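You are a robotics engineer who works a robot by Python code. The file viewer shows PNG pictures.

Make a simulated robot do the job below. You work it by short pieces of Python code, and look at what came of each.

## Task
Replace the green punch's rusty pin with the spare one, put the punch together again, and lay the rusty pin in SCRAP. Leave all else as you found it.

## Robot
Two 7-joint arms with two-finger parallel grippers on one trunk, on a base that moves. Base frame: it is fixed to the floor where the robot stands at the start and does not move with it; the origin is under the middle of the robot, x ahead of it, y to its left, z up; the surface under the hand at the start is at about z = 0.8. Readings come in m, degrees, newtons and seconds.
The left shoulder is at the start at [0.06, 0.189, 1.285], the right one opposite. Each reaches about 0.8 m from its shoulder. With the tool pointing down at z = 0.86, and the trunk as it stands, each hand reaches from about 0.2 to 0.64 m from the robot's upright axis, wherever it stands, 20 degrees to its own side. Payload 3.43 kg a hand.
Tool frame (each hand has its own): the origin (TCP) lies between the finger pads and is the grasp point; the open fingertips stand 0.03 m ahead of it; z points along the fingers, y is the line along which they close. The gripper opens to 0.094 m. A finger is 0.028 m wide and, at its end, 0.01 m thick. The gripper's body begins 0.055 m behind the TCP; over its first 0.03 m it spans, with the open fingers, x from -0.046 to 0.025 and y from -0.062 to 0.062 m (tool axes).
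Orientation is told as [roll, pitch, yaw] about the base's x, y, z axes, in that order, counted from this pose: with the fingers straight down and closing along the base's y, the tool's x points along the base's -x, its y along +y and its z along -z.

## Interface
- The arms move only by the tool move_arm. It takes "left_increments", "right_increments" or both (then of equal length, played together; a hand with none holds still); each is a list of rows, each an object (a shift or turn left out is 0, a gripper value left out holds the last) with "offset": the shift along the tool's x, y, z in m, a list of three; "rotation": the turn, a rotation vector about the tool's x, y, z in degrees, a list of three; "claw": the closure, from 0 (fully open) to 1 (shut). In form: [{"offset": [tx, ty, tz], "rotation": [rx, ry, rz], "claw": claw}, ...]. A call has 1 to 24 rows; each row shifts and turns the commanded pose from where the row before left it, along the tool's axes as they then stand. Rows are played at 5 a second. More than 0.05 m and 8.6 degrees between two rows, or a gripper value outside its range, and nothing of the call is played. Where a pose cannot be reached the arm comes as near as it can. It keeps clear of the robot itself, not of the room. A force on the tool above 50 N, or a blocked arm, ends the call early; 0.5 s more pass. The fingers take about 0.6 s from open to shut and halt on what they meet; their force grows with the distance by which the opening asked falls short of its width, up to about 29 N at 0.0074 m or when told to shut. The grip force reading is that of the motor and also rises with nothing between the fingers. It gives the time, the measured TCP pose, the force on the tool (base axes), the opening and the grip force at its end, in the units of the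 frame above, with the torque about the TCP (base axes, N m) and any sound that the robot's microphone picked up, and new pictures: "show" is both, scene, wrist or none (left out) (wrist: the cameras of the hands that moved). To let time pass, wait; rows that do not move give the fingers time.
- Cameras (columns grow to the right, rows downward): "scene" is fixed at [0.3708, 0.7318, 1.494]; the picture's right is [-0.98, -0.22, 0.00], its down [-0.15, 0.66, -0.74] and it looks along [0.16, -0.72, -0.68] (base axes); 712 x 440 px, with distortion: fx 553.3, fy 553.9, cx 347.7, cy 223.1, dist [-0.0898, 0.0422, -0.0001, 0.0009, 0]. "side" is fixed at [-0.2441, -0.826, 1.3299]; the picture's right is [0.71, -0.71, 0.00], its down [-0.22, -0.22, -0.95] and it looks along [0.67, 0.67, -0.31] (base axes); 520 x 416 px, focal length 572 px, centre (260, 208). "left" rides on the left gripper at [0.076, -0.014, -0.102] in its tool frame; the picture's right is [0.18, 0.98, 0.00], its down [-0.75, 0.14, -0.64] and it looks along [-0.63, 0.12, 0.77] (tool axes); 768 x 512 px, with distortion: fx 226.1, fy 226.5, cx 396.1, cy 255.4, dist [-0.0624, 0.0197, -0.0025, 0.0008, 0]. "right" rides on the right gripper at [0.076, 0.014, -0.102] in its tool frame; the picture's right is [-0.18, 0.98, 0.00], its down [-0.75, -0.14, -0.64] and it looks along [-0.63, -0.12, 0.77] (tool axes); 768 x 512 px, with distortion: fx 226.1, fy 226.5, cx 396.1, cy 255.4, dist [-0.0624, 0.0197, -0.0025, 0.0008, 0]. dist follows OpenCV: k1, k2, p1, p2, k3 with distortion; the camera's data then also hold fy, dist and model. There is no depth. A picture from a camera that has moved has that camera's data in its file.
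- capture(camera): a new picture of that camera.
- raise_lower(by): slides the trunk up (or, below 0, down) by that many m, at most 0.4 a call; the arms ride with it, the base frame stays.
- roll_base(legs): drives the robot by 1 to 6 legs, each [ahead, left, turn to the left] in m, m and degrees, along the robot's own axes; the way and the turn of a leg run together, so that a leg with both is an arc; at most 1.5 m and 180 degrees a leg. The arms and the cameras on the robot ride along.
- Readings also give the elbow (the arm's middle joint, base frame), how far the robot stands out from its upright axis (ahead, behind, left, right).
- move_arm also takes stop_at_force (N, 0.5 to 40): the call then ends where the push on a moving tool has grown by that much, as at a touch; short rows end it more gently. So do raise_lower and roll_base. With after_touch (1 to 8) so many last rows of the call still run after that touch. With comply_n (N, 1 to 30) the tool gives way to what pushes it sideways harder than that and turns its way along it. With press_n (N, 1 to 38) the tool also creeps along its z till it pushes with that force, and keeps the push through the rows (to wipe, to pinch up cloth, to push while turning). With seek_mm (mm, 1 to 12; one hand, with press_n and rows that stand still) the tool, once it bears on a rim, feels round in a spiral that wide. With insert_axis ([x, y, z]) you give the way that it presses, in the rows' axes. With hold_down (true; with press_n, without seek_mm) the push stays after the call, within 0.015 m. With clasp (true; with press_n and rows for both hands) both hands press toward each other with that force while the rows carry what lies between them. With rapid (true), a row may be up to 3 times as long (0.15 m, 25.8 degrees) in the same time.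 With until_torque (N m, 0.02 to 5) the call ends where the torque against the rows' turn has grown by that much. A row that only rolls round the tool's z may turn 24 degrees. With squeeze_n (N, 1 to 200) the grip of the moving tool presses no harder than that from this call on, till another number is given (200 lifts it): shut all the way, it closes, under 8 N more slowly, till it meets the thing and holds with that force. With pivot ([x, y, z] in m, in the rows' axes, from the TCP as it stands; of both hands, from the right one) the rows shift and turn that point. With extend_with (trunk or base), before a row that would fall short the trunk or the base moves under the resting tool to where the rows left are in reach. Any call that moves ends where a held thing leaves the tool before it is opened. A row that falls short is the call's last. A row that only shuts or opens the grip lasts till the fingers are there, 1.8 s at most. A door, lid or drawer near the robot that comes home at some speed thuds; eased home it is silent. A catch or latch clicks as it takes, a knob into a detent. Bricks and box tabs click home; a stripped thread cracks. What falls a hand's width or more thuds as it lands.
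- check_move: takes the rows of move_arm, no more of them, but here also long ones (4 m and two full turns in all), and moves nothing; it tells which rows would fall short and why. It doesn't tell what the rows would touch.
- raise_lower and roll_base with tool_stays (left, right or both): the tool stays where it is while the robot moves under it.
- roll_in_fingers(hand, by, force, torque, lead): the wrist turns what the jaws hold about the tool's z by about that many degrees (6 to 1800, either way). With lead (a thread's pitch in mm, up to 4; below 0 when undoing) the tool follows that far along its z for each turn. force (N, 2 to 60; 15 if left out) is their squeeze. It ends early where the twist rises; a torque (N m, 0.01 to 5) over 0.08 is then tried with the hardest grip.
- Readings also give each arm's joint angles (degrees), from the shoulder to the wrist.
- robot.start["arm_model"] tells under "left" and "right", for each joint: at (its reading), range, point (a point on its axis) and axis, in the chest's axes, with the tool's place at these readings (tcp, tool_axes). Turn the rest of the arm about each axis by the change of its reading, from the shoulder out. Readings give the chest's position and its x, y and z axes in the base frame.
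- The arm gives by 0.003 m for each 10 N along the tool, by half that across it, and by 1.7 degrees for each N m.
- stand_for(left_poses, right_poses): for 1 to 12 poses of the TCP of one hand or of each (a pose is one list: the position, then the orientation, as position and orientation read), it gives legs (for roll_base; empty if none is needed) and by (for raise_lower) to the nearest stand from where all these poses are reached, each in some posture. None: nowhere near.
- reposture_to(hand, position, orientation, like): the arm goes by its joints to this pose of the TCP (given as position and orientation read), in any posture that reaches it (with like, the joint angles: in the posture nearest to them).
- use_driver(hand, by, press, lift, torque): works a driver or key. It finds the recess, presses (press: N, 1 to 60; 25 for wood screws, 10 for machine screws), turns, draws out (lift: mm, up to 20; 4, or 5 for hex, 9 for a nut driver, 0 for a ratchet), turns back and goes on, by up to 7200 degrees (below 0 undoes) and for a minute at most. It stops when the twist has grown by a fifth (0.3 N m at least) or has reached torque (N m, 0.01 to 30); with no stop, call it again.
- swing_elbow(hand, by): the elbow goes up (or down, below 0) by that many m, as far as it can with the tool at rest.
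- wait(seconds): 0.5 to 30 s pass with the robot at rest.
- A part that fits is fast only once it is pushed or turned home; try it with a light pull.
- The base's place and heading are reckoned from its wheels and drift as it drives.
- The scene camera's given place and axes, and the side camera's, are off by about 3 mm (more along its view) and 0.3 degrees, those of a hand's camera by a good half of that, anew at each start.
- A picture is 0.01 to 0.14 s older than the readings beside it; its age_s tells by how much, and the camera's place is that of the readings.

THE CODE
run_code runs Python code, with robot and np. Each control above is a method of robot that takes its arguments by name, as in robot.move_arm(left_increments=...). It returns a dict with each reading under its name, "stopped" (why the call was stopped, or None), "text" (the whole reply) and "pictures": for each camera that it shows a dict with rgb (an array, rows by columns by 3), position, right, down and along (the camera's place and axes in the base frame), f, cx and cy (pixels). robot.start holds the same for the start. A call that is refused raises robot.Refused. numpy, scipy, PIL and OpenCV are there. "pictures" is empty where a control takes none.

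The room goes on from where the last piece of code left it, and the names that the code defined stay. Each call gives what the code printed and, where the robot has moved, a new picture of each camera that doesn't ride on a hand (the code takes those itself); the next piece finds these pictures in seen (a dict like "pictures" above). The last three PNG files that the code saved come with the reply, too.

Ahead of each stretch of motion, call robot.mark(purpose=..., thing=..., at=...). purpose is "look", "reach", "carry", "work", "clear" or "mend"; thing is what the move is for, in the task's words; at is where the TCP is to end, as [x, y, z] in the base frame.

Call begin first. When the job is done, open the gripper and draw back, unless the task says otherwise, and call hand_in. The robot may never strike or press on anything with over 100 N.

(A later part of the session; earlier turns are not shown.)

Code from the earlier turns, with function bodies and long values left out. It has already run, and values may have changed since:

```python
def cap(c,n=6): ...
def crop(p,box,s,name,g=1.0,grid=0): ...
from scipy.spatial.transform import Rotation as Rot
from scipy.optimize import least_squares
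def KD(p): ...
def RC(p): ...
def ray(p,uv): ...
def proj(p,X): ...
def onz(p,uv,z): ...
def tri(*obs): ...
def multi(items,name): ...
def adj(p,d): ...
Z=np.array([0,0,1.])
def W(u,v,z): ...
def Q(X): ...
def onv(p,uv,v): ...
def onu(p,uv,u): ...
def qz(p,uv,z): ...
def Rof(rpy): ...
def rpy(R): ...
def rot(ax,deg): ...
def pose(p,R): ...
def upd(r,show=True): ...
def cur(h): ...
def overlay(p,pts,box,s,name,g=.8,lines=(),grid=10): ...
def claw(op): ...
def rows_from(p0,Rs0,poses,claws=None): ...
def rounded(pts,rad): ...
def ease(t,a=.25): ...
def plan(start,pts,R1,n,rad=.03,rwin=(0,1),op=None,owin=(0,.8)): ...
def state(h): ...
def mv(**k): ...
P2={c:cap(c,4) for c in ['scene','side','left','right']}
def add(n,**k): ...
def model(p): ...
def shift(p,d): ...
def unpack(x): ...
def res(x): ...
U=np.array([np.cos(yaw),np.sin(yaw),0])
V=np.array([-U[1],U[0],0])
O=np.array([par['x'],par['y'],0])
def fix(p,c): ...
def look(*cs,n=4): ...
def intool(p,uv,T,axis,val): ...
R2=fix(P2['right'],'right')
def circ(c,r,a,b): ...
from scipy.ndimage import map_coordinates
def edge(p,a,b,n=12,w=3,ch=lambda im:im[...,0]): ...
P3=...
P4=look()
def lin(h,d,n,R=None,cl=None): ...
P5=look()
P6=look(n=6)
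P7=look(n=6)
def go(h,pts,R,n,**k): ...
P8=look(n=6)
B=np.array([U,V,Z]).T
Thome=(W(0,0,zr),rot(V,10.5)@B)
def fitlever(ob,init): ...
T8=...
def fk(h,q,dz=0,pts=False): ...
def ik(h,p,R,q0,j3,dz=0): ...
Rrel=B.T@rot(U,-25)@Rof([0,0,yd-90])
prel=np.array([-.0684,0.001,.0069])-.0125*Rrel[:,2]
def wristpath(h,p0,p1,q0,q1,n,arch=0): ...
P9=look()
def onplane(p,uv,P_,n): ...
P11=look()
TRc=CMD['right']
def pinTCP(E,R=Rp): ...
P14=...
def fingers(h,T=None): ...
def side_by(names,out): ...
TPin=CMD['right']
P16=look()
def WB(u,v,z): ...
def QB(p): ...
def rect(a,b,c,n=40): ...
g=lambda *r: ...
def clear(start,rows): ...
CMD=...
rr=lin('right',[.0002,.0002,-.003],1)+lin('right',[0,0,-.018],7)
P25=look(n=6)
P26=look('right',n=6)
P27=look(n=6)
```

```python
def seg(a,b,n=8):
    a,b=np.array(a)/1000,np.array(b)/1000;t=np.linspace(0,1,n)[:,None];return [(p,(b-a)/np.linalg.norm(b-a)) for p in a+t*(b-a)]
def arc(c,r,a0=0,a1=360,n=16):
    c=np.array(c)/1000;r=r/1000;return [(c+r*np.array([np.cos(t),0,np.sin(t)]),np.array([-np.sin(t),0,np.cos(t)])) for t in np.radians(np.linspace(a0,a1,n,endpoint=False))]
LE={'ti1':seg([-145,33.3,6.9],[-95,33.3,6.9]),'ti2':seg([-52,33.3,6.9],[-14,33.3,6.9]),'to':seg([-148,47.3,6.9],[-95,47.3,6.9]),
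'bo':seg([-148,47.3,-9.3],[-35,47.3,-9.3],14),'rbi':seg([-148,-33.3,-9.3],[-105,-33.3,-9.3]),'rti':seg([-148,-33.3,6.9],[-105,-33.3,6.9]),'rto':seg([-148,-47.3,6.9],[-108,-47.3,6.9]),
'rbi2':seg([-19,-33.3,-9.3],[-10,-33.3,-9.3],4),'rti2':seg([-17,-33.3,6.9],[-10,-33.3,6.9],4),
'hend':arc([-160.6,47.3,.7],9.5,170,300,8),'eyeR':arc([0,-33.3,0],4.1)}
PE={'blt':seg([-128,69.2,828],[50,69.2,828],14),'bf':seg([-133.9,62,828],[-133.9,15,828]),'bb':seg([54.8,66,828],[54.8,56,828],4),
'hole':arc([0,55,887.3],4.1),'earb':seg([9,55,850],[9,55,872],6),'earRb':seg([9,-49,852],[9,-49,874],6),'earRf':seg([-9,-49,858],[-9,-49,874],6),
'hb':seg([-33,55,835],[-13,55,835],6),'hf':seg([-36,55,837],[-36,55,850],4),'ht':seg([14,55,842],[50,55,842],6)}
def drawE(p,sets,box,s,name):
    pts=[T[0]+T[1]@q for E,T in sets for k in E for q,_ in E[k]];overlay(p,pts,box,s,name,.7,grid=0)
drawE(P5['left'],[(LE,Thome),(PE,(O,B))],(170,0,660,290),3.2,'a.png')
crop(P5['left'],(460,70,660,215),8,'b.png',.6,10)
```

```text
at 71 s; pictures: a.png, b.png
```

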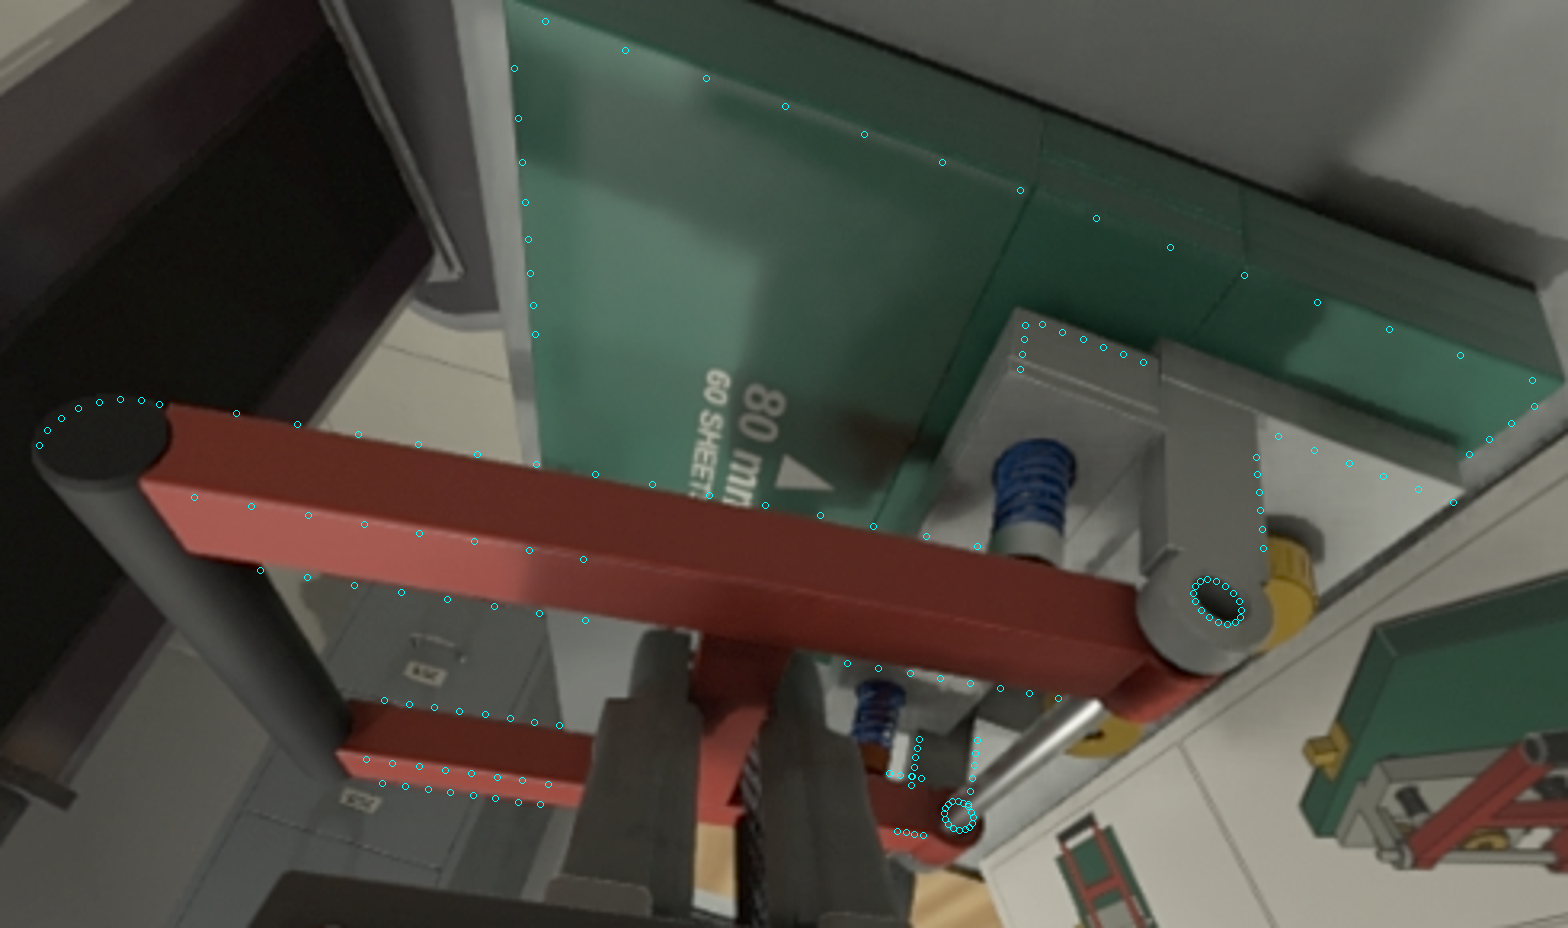

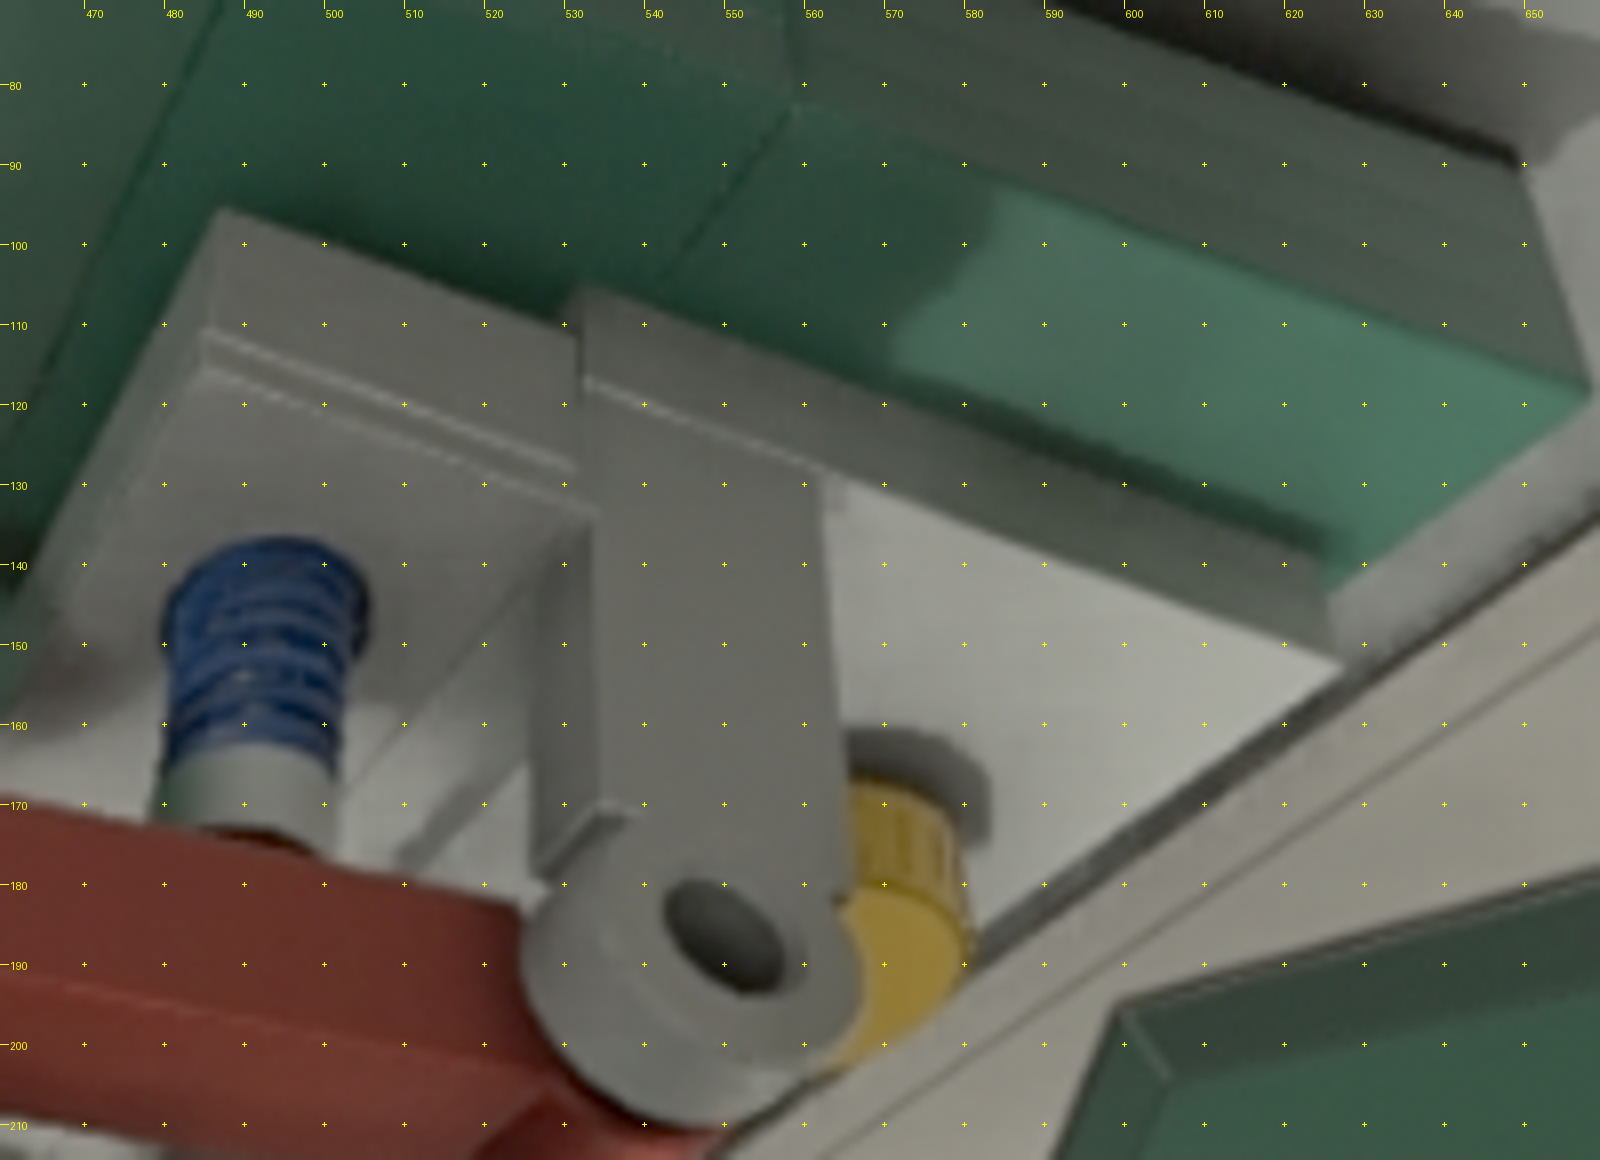

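```python
LE.update(bo=seg([-148,47.3,-8.3],[-35,47.3,-8.3],14),rbi=seg([-148,-33.3,-8.3],[-105,-33.3,-8.3]),rbi2=seg([-19,-33.3,-8.3],[-10,-33.3,-8.3],4),
 ti1=seg([-130,33.3,6.5],[-95,33.3,6.5]),ti2=seg([-52,33.3,6.5],[-14,33.3,6.5]),to=seg([-148,47.3,6.5],[-95,47.3,6.5]),rti=seg([-148,-33.3,6.5],[-105,-33.3,6.5]),rto=seg([-148,-47.3,6.5],[-108,-47.3,6.5]),rti2=seg([-17,-33.3,6.5],[-10,-33.3,6.5],4),eyeR=arc([0,-33.3,0],3.9))
PE={'blt':seg([-128,69.2,828],[-55,69.2,828],8)+seg([10,69.2,828],[50,69.2,828],6),'bf':seg([-133.9,62,828],[-133.9,-20,828],12),'bb':seg([54.8,66,828],[54.8,56,828],5),
'hole':arc([0,55.3,887.3],3.9),'earb':seg([8.5,55.3,847],[8.5,55.3,864],6),'earRb':seg([8.5,-49,852],[8.5,-49,868],6),'earRf':seg([-8.5,-55.3,858],[-8.5,-55.3,866],4),
'hb':seg([-33,55.3,833.5],[-13,55.3,833.5],6),'hf':seg([-37.5,52,833.5],[-37.5,10,833.5],8),'ht':seg([16,55.3,839],[50,55.3,839],6)}
def flat(E): return np.array([q for k in E for q,_ in E[k]]),np.array([t for k in E for _,t in E[k]]),[k for k in E for _ in E[k]]
def find(p,uv,nn,w):
    im=p['rgb'].astype(np.float32);s=np.arange(-w-1,w+1.01,.1);tt=np.c_[nn[:,1],-nn[:,0]];pr=0
    for k in(-1,0,1):
        X=uv[:,None,:]+s[None,:,None]*nn[:,None,:]+.6*k*tt[:,None,:]
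        pr=pr+np.stack([map_coordinates(im[...,c],[X[...,1],X[...,0]],order=3,prefilter=False,mode='nearest') for c in range(3)],-1)/3
    g=np.linalg.norm(np.gradient(pr,axis=1),axis=2)*10;out=[];ok=[]
    for gi in g:
        i=np.where(abs(s)<=w,gi,0).argmax();m=(abs(s-s[i])<1.01);ww=np.clip(gi[m]-.7*gi[i],0,None);out.append((s[m]*ww).sum()/(ww.sum()+1e-9));ok.append(gi[i]>4 and abs(s[i])<w-.15)
    return np.array(out),np.array(ok)
def efit(p,Mo,T,ws=(4,2.5,1.5,1.5),verbose=True):
    X,Tn,ks=Mo;t,R=T;c=X.mean(0)
    for w in ws:
        Wd=t+X@R.T;uv=proj(p,Wd);d=proj(p,Wd+1e-4*Tn@R.T)-uv;d/=np.linalg.norm(d,axis=1)[:,None];nn=np.c_[-d[:,1],d[:,0]]
        s,ok=find(p,uv,nn,w);tg=uv+s[:,None]*nn
        def mk(x): R2=Rot.from_rotvec(x[3:]).as_matrix()@R;return t+R@c-R2@c+x[:3],R2
        def f(x): t2,R2=mk(x);return ((proj(p,t2+X@R2.T)-tg)*nn).sum(1)*ok
        o=least_squares(f,np.zeros(6),x_scale=[1e-3]*3+[1e-2]*3,loss='cauchy',f_scale=w/5);t,R=mk(o.x)
    if verbose: print('n',ok.sum(),'/',len(ok),'med',np.median(abs(o.fun[ok])).round(2),{k:round(float(np.median([r for r,kk,a in zip(o.fun,ks,ok) if kk==k and a] or [9])),1) for k in dict.fromkeys(ks)})
    return (t,R),(o.fun,ok,nn)
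def calib(p,Mo,T):
    T,(r,ok,nn)=efit(p,Mo,T,ws=(4,3,2.5,2.5));X,Tn,ks=Mo;X2=[]
    for x,ri,n_ in zip(X,r,nn):
        Wd=T[0]+T[1]@x;o,d=ray(p,proj(p,Wd)[0]-ri*n_);X2.append(T[1].T@(o+d*np.linalg.norm(Wd-o)-T[0]))
    ka=np.array(ks);keep=ok&np.array([abs(ri-np.median(r[ok&(ka==k)]))<.7 if (ok&(ka==k)).any() else False for ri,k in zip(r,ks)])
    return (np.array(X2)[keep],Tn[keep],list(ka[keep])),T
LM,TLref=calib(P6['left'],flat(LE),Thome);PM,TPref=calib(P6['left'],flat(PE),(O,B))
inv=lambda T:(-T[1].T@T[0],T[1].T);mul=lambda A,Bb:(A[0]+A[1]@Bb[0],A[1]@Bb[1])
def pr(n,T): print(n,(T[0]*1000).round(2),Rot.from_matrix(T[1]).as_euler('xyz',degrees=True).round(2))
Href=mul(inv(TPref),TLref);pr('home ref',Href)
for nm,Pp in(('P3',P3),('P4',P4),('P5',P5),('P7',P7)):
    a,_=efit(Pp['left'],LM,TLref,verbose=False);b,_=efit(Pp['left'],PM,TPref,verbose=False);pr(nm,mul(inv(b),a))
TL=cur('left');G0=inv((prel,Rrel))
Tn_,_=efit(P27['left'],LM,mul(TL,G0));G=mul(inv(TL),Tn_);pr('G0',G0);pr('G',G)
overlay(P27['left'],Tn_[0]+LM[0]@Tn_[1].T,(170,100,600,290),3.6,'a.png',.7,grid=0,lines=[circ(Tn_[0]+Tn_[1]@[0,.0473,0],.0039,Tn_[1][:,0],Tn_[1][:,2])])
```

```text
n 94 / 94 med 0.29 {'ti1': 0.1, 'ti2': 0.2, 'to': -0.1, 'bo': -0.5, 'rbi': -0.3, 'rti': 0.3, 'rto': -0.0, 'rbi2': -0.1, 'rti2': 0.4, 'hend': 0.1, 'eyeR': 0.5}
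n 82 / 83 med 0.31 {'blt': 0.3, 'bf': 0.1, 'bb': -0.1, 'hole': 0.3, 'earb': 0.9, 'earRb': -0.2, 'earRf': 1.2, 'hb': -1.0, 'hf': -0.3, 'ht': -0.1}
home ref [ -1.02  -0.73 886.93] [-0.29 10.    0.76]
P3 [ -0.82   0.45 888.  ] [-0.75  9.76  1.23]
P4 [ -1.22  -0.76 886.62] [-0.67 10.29  0.81]
P5 [ -0.95  -0.56 887.  ] [-0.39  9.99  0.75]
P7 [ -1.55  -1.17 887.03] [-0.45  9.91  0.55]
n 88 / 89 med 0.11 {np.str_('ti1'): 0.2, np.str_('ti2'): -0.1, np.str_('to'): -0.0, np.str_('bo'): -0.0, np.str_('rbi'): -0.1, np.str_('rti'): -0.0, np.str_('rto'): 0.0, np.str_('rbi2'): -0.1, np.str_('rti2'): 0.1, np.str_('hend'): -0.0, np.str_('eyeR'): -0.1}
G0 [ 2.01 68.4  19.18] [-155.    0.   90.]
G [ 1.84 66.33 21.  ] [-155.83    0.91   89.47]
at 71 s; pictures: a.png
```

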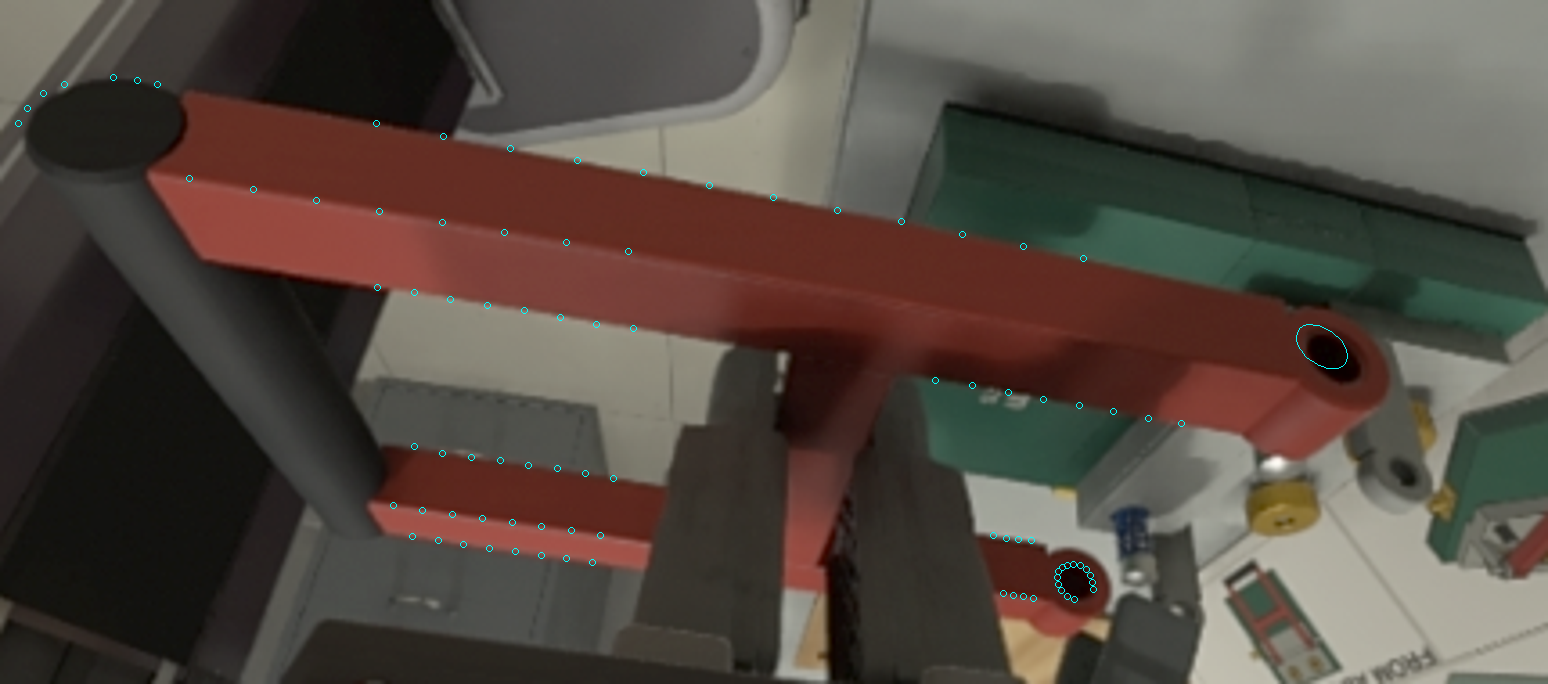

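```python
d0=dict(wi=33.3,ht=6.5,hb=-8.3,s1=59.5,s2=74.5,re=3.9,ro=8.2,sh=159.5,hh=0.,rh=9.3)
def levE(d,vis):
    wo=47.3;wi=d['wi'];ht=d['ht'];hb=d['hb']
    E={'ti1':seg([-130,wi,ht],[-95,wi,ht]),'ti2':seg([-52,wi,ht],[-14,wi,ht]),'to':seg([-145,wo,ht],[-95,wo,ht])+seg([-35,wo,ht],[-12,wo,ht],5),
    'bo':seg([-145,wo,hb],[-14,wo,hb],16),'rbi':seg([-145,-wi,hb],[-105,-wi,hb]),'rti':seg([-145,-wi,ht],[-105,-wi,ht]),'rto':seg([-145,-wo,ht],[-108,-wo,ht]),
    'rbi2':seg([-17,-wi,hb],[-10,-wi,hb],3),'rti2':seg([-15,-wi,ht],[-10,-wi,ht],3),
    'hend':arc([-d['sh'],wo,d['hh']],d['rh'],-40,300,14),'eyeR':arc([0,-wi,0],d['re']),'eyeL':arc([0,wo,0],d['re']),'oR':arc([0,-wi,0],d['ro'],-90,60,8),'oL':arc([0,wo,0],d['ro'],-90,30,8),
    'xF':seg([-d['s2'],31,ht],[-d['s2'],vis,ht],8),'xB':seg([-d['s1'],31,ht],[-d['s1'],vis,ht],6)+seg([-d['s1'],-18,ht],[-d['s1'],-30,ht],4)}
    return flat(E)
T11=mul((P11['left']['position'],RC(P11['left'])),mul(inv((P27['left']['position'],RC(P27['left']))),Tn_))
ims=[(P8['left'],-15,T8),(P9['left'],-15,T8),(P11['left'],20,T11),(P27['left'],20,Tn_)]
Ts=[efit(p,levE(d0,v),T,verbose=False)[0] for p,v,T in ims];dk=list(d0);dl=dict(d0)
for w in(2,1.5,1.2):
    data=[]
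    for (p,v,_),T in zip(ims,Ts):
        X,Tn,ks=levE(dl,v);Wd=T[0]+X@T[1].T;uv=proj(p,Wd);d=proj(p,Wd+1e-4*Tn@T[1].T)-uv;d/=np.linalg.norm(d,axis=1)[:,None];nn=np.c_[-d[:,1],d[:,0]];s,ok=find(p,uv,nn,w);data.append((uv+s[:,None]*nn,nn,ok))
    def un(x): return {k:dl[k]+x[i] for i,k in enumerate(dk)},[(T[0]+y[:3]/1000,rot(y[3:]+1e-12,np.linalg.norm(y[3:]))@T[1]) for T,y in zip(Ts,x[len(dk):].reshape(-1,6))]
    def f(x):
        d,TT=un(x);return np.concatenate([((proj(p,T[0]+levE(d,v)[0]@T[1].T)-tg)*nn).sum(1)*ok for (p,v,_),T,(tg,nn,ok) in zip(ims,TT,data)])
    o=least_squares(f,np.zeros(len(dk)+24),loss='cauchy',f_scale=.3,diff_step=None);dl,Ts=un(o.x);print(np.median(abs(o.fun)))
print({k:round(float(v),2) for k,v in dl.items()})
G=mul(inv(TL),Ts[3]);pr('G',G)
camT=lambda p:(p['position'],RC(p))
GC=mul(inv(camT(P27['left'])),Ts[3]);pr('GC27',GC);pr('GC11',mul(inv(camT(P11['left'])),Ts[2]))
X,Tn,ks=levE(dl,20);m=np.array([k not in('eyeL','oL') for k in ks]);LM=(X[m],Tn[m],list(np.array(ks)[m]))
for nm,Pp in(('P3',P3),('P4',P4),('P5',P5),('P6',P6),('P7',P7)):
    a,_=efit(Pp['left'],LM,TLref,verbose=False);b,_=efit(Pp['left'],PM,TPref,verbose=False);pr(nm,mul(inv(b),a))
pr('TPref',mul(inv((O,B)),TPref))
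overlay(P27['left'],Ts[3][0]+X@Ts[3][1].T,(170,100,600,290),3.6,'a.png',.7,grid=0)
```

```text
0.13023630344730927
0.1331230988175655
0.13074939573762454
{'wi': 33.74, 'ht': 5.36, 'hb': -8.76, 's1': 59.74, 's2': 74.9, 're': 4.21, 'ro': 8.83, 'sh': 159.13, 'hh': -0.15, 'rh': 9.05}
G [ 1.27 67.42 20.45] [-154.99   -0.01   90.03]
GC27 [ 64.72  -8.94 153.91] [-115.41   -6.82    8.2 ]
GC11 [ 64.77  -9.24 153.9 ] [-115.38   -6.84    8.  ]
P3 [ -0.27   0.23 888.48] [-0.12 10.47  0.13]
P4 [  0.01  -0.09 887.74] [ 0.11 10.89 -0.13]
P5 [ -0.13  -0.38 887.76] [ 0.32 10.7  -0.28]
P6 [ -0.15  -0.51 887.75] [ 0.4  10.68 -0.23]
P7 [ -0.85  -0.12 888.4 ] [ 0.4  10.7  -0.52]
TPref [4.65 1.26 1.47] [-0.02 -0.39  0.13]
at 71 s; pictures: a.png
```

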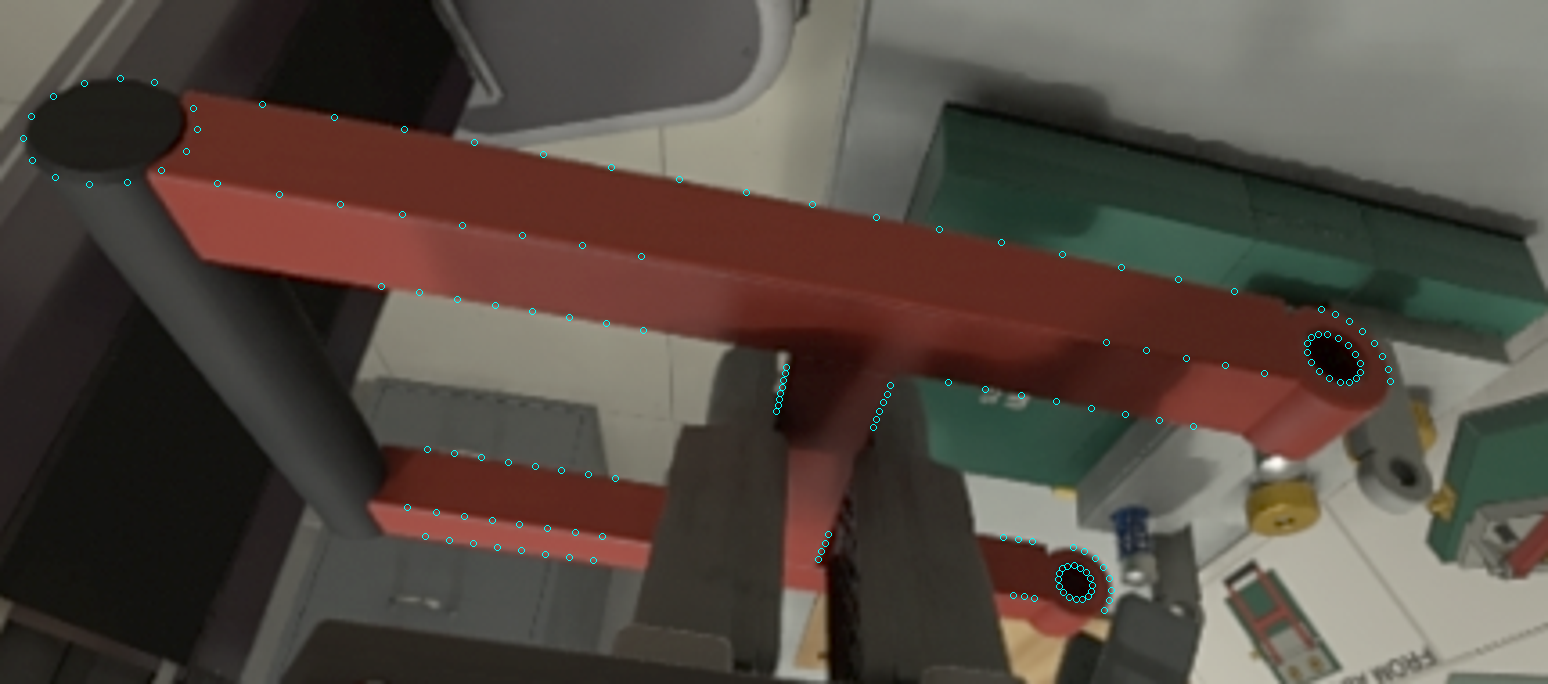

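```python
Href=(np.array([-.0001,-.0003,.88775]),Rot.from_euler('xyz',[.25,10.7,-.2],degrees=True).as_matrix())
Thome=(W(0,0,.8877),rot(V,10.7)@B)
TLt=mul(Thome,inv(G));print(Q(TLt[0])*1000,rpy(TLt[1]))
old=dict(CMD)
rl=[{}]*3+go('left',[TLt[0]+.032*Z-.025*U,TLt[0]+.021*Z],TLt[1],16,rad=.04)
p0=CMD['right'][0]
rr=go('right',[p0+.02*Z-.03*V-.005*U,TRc[0]+.06*Z,TRc[0]+.02*Z],TRc[1],19,rad=[.025,.04],rwin=(.1,.95),op=(.026,.02))
ck=robot.check_move(left_increments=rl,right_increments=rr)['text'];print(ck)
if 'every row' in ck:
    robot.mark(purpose='carry',thing="punch's lever",at=TLt[0].tolist())
    mv(left_increments=rl,right_increments=rr)
else: CMD=old
def leverr(Pp,draw=True):
    p=Pp['left'];a=mul(camT(p),GC);a2,_=efit(p,LM,a,ws=(2,1.5),verbose=False);pr('slip',mul(inv(a),a2))
    b,_=efit(p,PM,(O,B),ws=(5,3,2,1.5));pr('lever in punch',mul(inv(b),a));pr('want',Href)
    if draw: overlay(p,b[0]+PM[0]@b[1].T,(300,0,680,290),4,'a.png',.7,grid=0)
    return mul(inv(b),a)
P28=look();E=leverr(P28)
crop(P28['right'],(340,170,460,300),9,'b.png',.7,10)
```

```text
[-62.7053   7.4602 918.962 ] [ -11.7812  -24.5437 -105.706 ]
max step 0.0116 0.89
max step 0.0287 7.74
every row is in reach
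t 75.4 stopped: None ["left joints allow a turn about the tool's z of: [220.0, -120.0]", "right joints allow a turn about the tool's z of: [270.0, -70.0]"]
left Q [-62.5   6.  939.6] rpy [-11.7, -24.1, -105.7] F [-0.2  0.2 -1.4] T [-0.04 -0.03  0.02] op 0.0146 gf 28.8 j [-3.0, 72.1, -5.8, 95.6, -147.6, -40.4, 45.9]
right Q [ -72.8 -413.1  859.4] rpy [0.0, -0.3, 71.1] F [-0.4  0.4 -0.4] T [ 0.01 -0.06 -0.01] op 0.0208 gf 0.0 j [26.5, 46.4, 54.3, 93.8, -1.5, -14.6, -96.3]
slip [0.   0.05 0.04] [-0.02 -0.    0.04]
n 76 / 81 med 0.17 {np.str_('blt'): -0.1, np.str_('bf'): 0.0, np.str_('bb'): 0.1, np.str_('hole'): -0.2, np.str_('earb'): -0.0, np.str_('earRb'): 0.0, np.str_('earRf'): 9.0, np.str_('hb'): 0.5, np.str_('hf'): -0.2, np.str_('ht'): 0.1}
lever in punch [  1.8   -1.51 908.64] [ 0.45 11.05 -0.01]
want [ -0.1   -0.3  887.75] [ 0.25 10.7  -0.2 ]
at 75 s; pictures: scene, side, a.png, b.png
```

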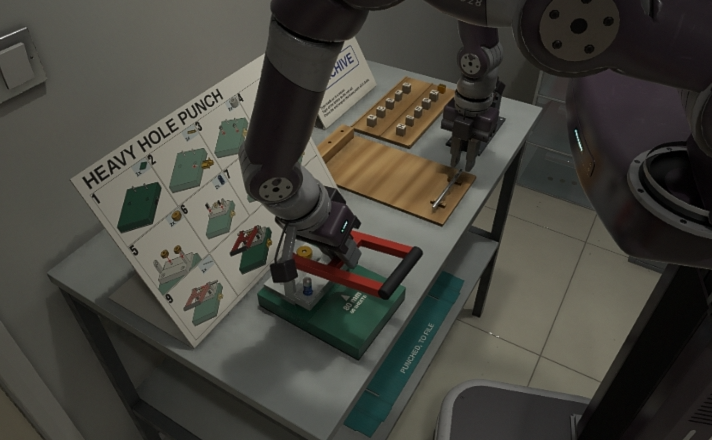

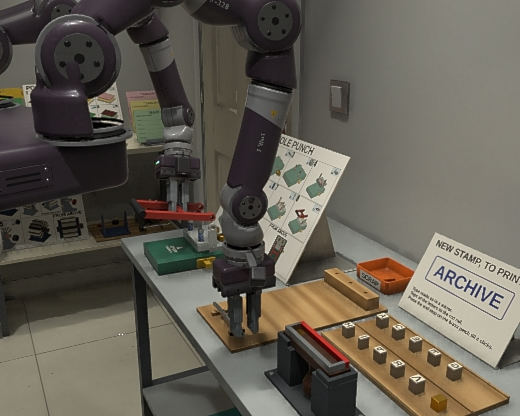

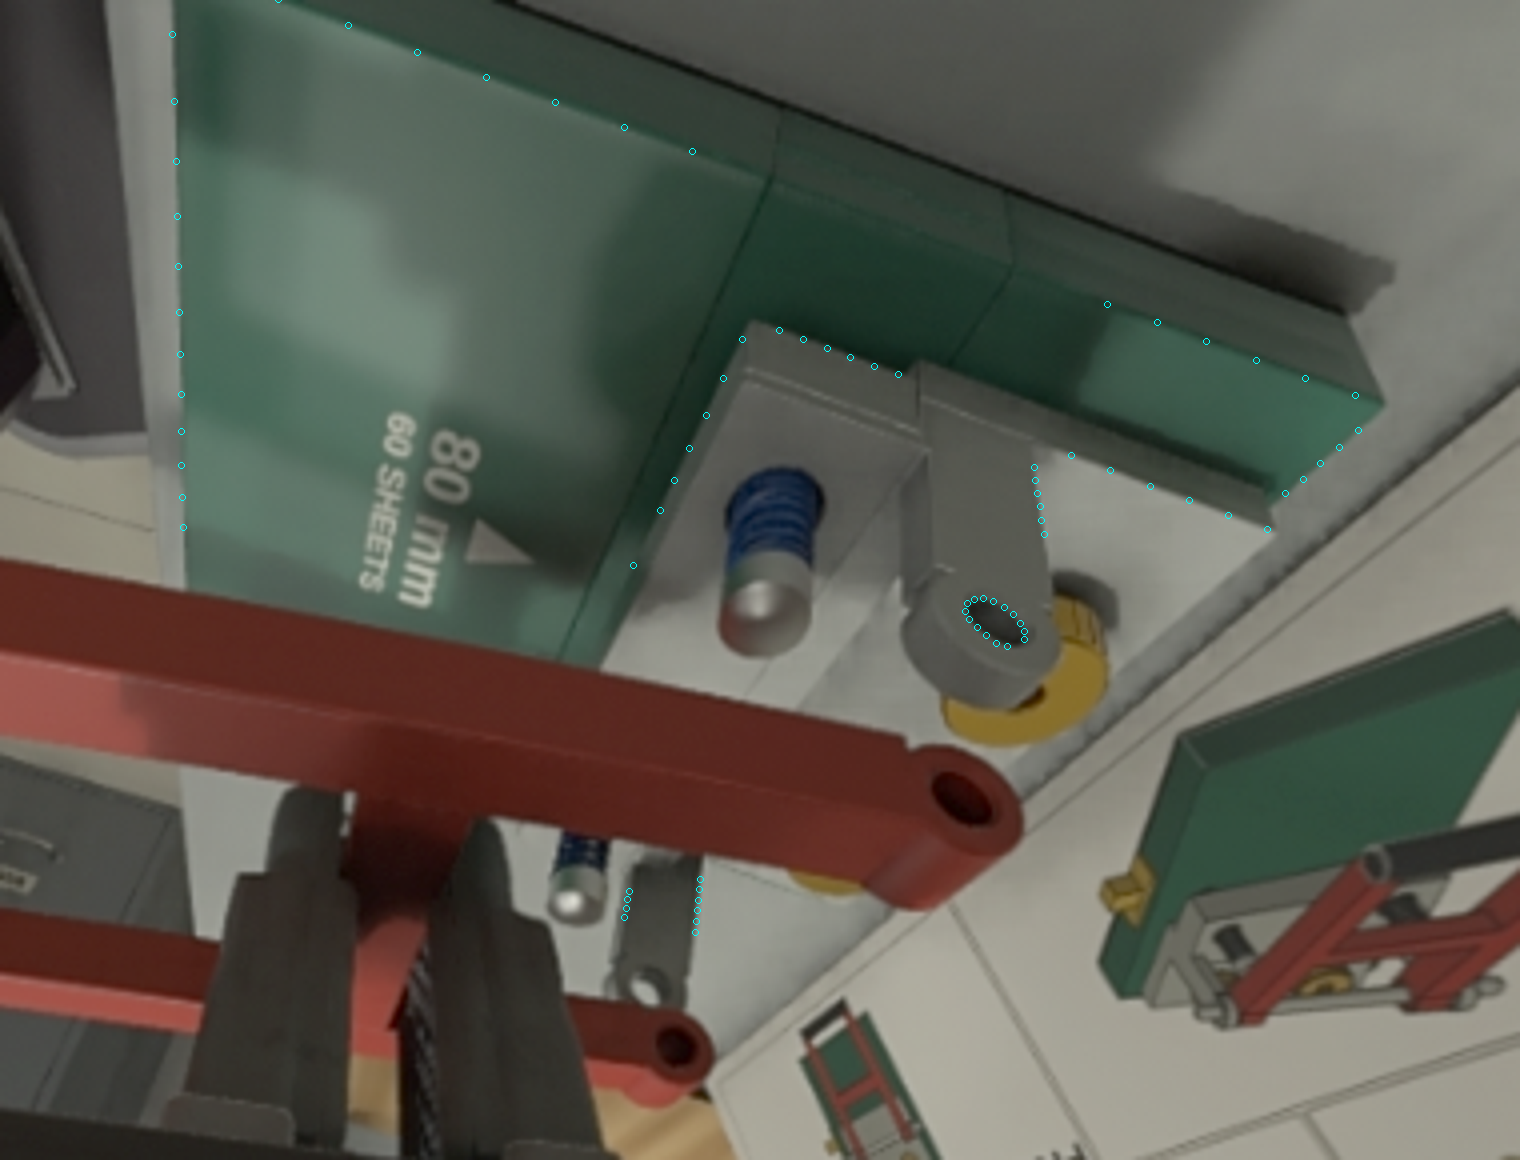

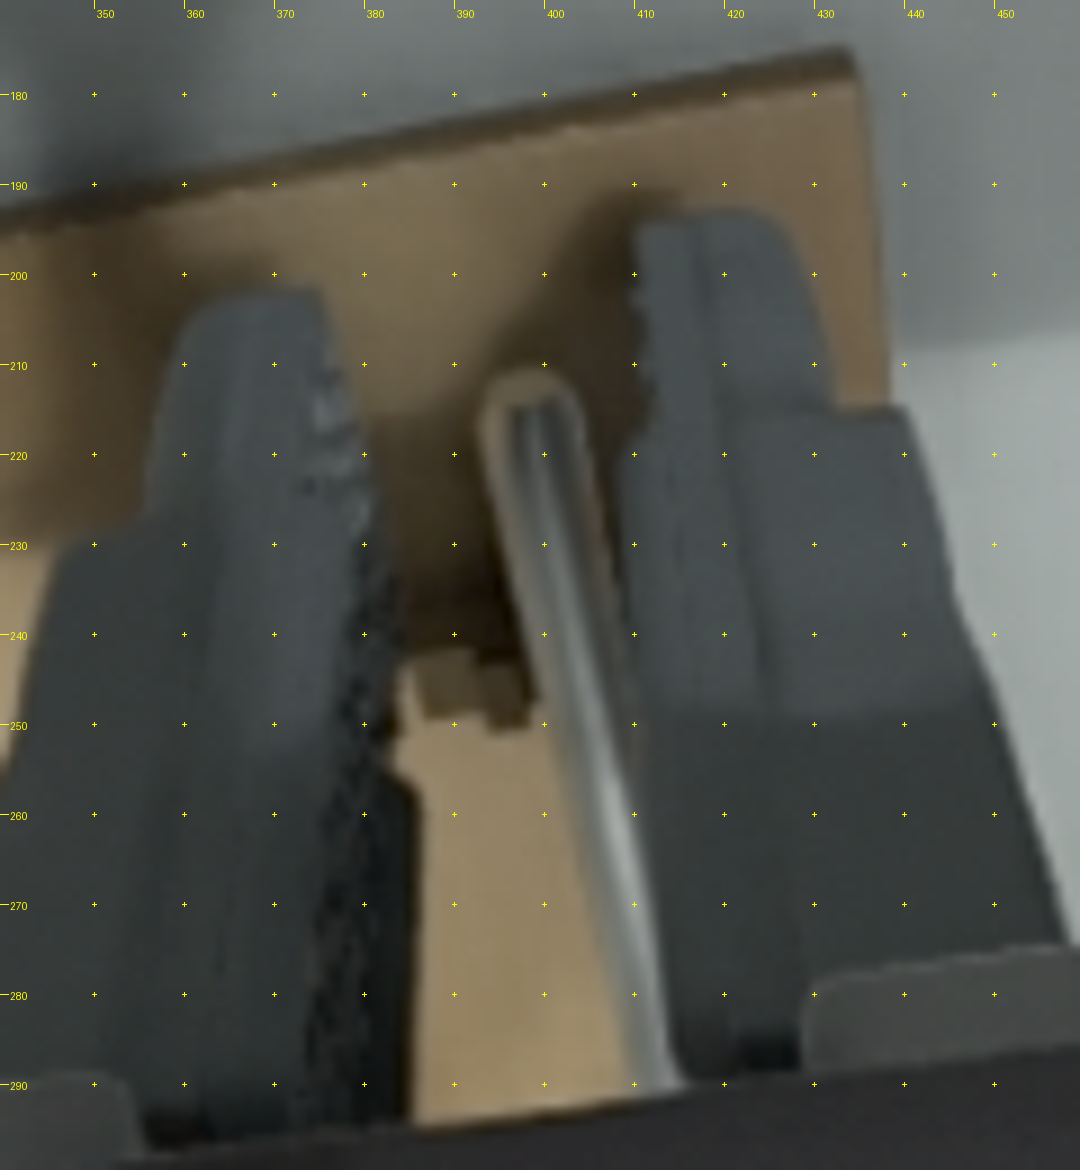

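```python
def levcorr(E,dz=0,rotgain=1):
    # move the commanded tool pose so that the lever goes from E to Href (+dz)
    Lc=mul(CMD['left'],G);dR=Rot.from_rotvec(rotgain*Rot.from_matrix(B@Href[1]@E[1].T@B.T).as_rotvec()).as_matrix()
    return mul((Lc[0]+B@(Href[0]-E[0])+dz*Z,dR@Lc[1]),inv(G))
T1=levcorr(E,.003)
rl=rows_from(*CMD['left'],[(T1[0]+k*Z,T1[1]) for k in(.0165,.015,.012,.008,.004,0)]);CMD['left']=T1
mv(left_increments=rl+[{}],stop_at_force=3)
P29=look();E=leverr(P29)
```

```text
t 77.0 stopped: None ["left joints allow a turn about the tool's z of: [210.0, -120.0]"]
left Q [-64.2   8.  921. ] rpy [-11.4, -24.5, -105.7] F [-0.4  0.1 -2.1] T [ 0.03 -0.07  0.01] op 0.0146 gf 28.9 j [-2.5, 74.9, -5.2, 93.4, -146.5, -39.5, 44.0]
right Q [ -74.  -412.   860.8] rpy [-0.1, -0.3, 71.1] F [-0.8  0.1 -0.2] T [ 0.    0.02 -0.01] op 0.0208 gf 0.0 j [26.5, 46.3, 54.3, 93.9, -1.5, -14.6, -96.3]
slip [ 0.    0.09 -0.02] [-0.03  0.04  0.04]
n 79 / 81 med 0.09 {np.str_('blt'): -0.1, np.str_('bf'): 0.0, np.str_('bb'): 0.0, np.str_('hole'): -0.1, np.str_('earb'): -0.0, np.str_('earRb'): 0.0, np.str_('earRf'): -0.1, np.str_('hb'): 0.2, np.str_('hf'): -0.1, np.str_('ht'): 0.1}
lever in punch [  0.05  -0.25 889.78] [ 0.06 10.81 -0.1 ]
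want [ -0.1   -0.3  887.75] [ 0.25 10.7  -0.2 ]
at 77 s; pictures: scene, side, a.png
```

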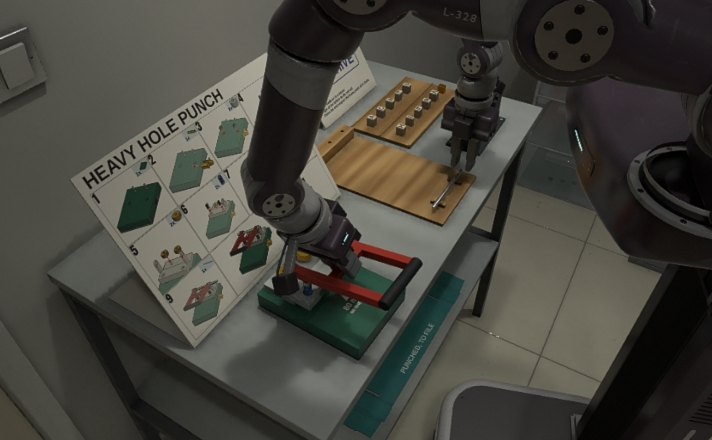

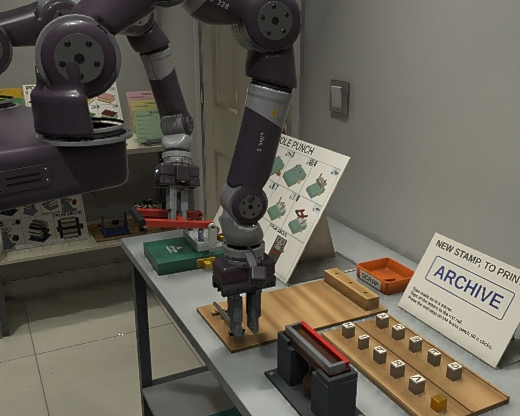

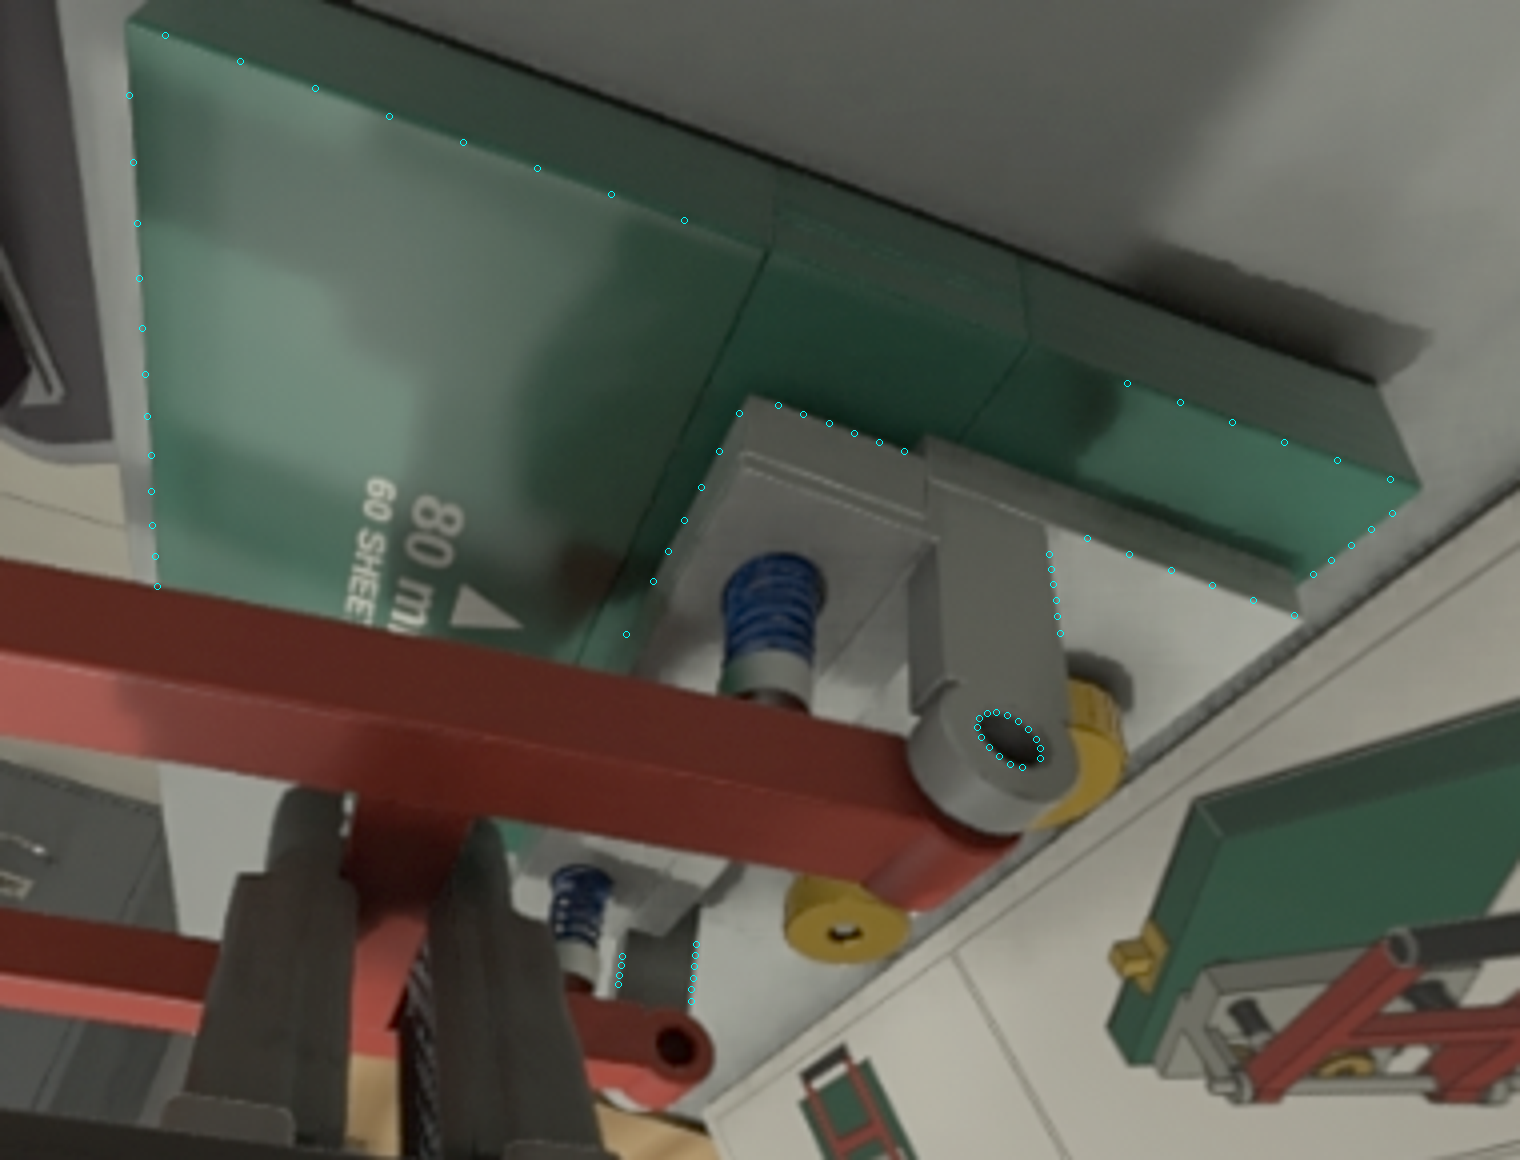

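```python
mv(left_increments=lin('left',[0,0,-.002],2)+[{},{}])
P30=look();E=leverr(P30)
TR=cur('right');p=P30['right']
for zz in(.042,.045):
  print([intool(p,uv,TR,2,zz).round(2) for uv in[(398.3,212),(398.6,217),(412.3,288)]])
  e1=edge(p,(393.2,220),(398.5,243),8,2);e2=edge(p,(412,272),(414.6,286),6,2)
  print(np.array([intool(p,uv,TR,2,zz)[:2] for uv in e1]).round(1).tolist())
print('first grip',[intool(P2['right'] if 0 else R2,uv,(np.array(P2['right']['position'])-Rof([-0.2,0,69.3])@[.076,.014,-.102],Rof([-0.2,0,69.3])),2,.0677).round(2) for uv in[(395.2,203),(403.4,245),(410.8,283)]])
multi([(P6['side'],(180,205,225,245),17,0.7,5),(P30['side'],(180,205,225,245),17,0.7,5)],'b.png')
```

```text
t 77.9 stopped: None ["left joints allow a turn about the tool's z of: [210.0, -120.0]"]
left Q [-63.8   8.3 920.1] rpy [-11.4, -24.5, -105.7] F [-0.2 -0.4 -1.6] T [-0.01 -0.05  0.02] op 0.0146 gf 29.1 j [-2.5, 75.0, -5.1, 93.3, -146.4, -39.4, 43.8]
right Q [ -74.  -411.9  860.8] rpy [-0.1, -0.3, 71.1] F [-0.4  1.1  0.5] T [-0.03 -0.    0.  ] op 0.0208 gf 0.0 j [26.5, 46.3, 54.3, 93.9, -1.5, -14.6, -96.3]
slip [ 0.02  0.09 -0.02] [-0.01  0.02  0.06]
n 79 / 81 med 0.08 {np.str_('blt'): -0.1, np.str_('bf'): -0.0, np.str_('bb'): 0.0, np.str_('hole'): -0.1, np.str_('earb'): 0.1, np.str_('earRb'): -0.0, np.str_('earRf'): -0.0, np.str_('hb'): 0.1, np.str_('hf'): 0.0, np.str_('ht'): 0.0}
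lever in punch [ -0.29   0.03 888.73] [ 0.05 10.82 -0.11]
want [ -0.1   -0.3  887.75] [ 0.25 10.7  -0.2 ]
[array([-0.8,  0.1, 42. ]), array([-4.73, -0.4 , 42.  ]), array([-79.91,  -1.13,  42.  ])]
[[-6.4, -4.5], [-9.2, -4.6], [-12.0, -4.6], [-14.9, -4.6], [-17.9, -4.6], [-20.9, -4.5], [-24.0, -4.5], [-27.1, -4.5]]
[array([-2.45, -0.16, 45.  ]), array([-6.47, -0.67, 45.  ]), array([-83.27,  -1.41,  45.  ])]
[[-8.2, -4.9], [-11.0, -5.0], [-13.9, -4.9], [-16.9, -4.9], [-19.9, -5.0], [-22.9, -4.8], [-26.1, -4.9], [-29.3, -4.8]]
first grip [array([-9.28, -2.04, 67.7 ]), array([-52.35,  -2.65,  67.7 ]), array([-104.19,   -3.38,   67.7 ])]
at 78 s; pictures: scene, side, a.png, b.png
```

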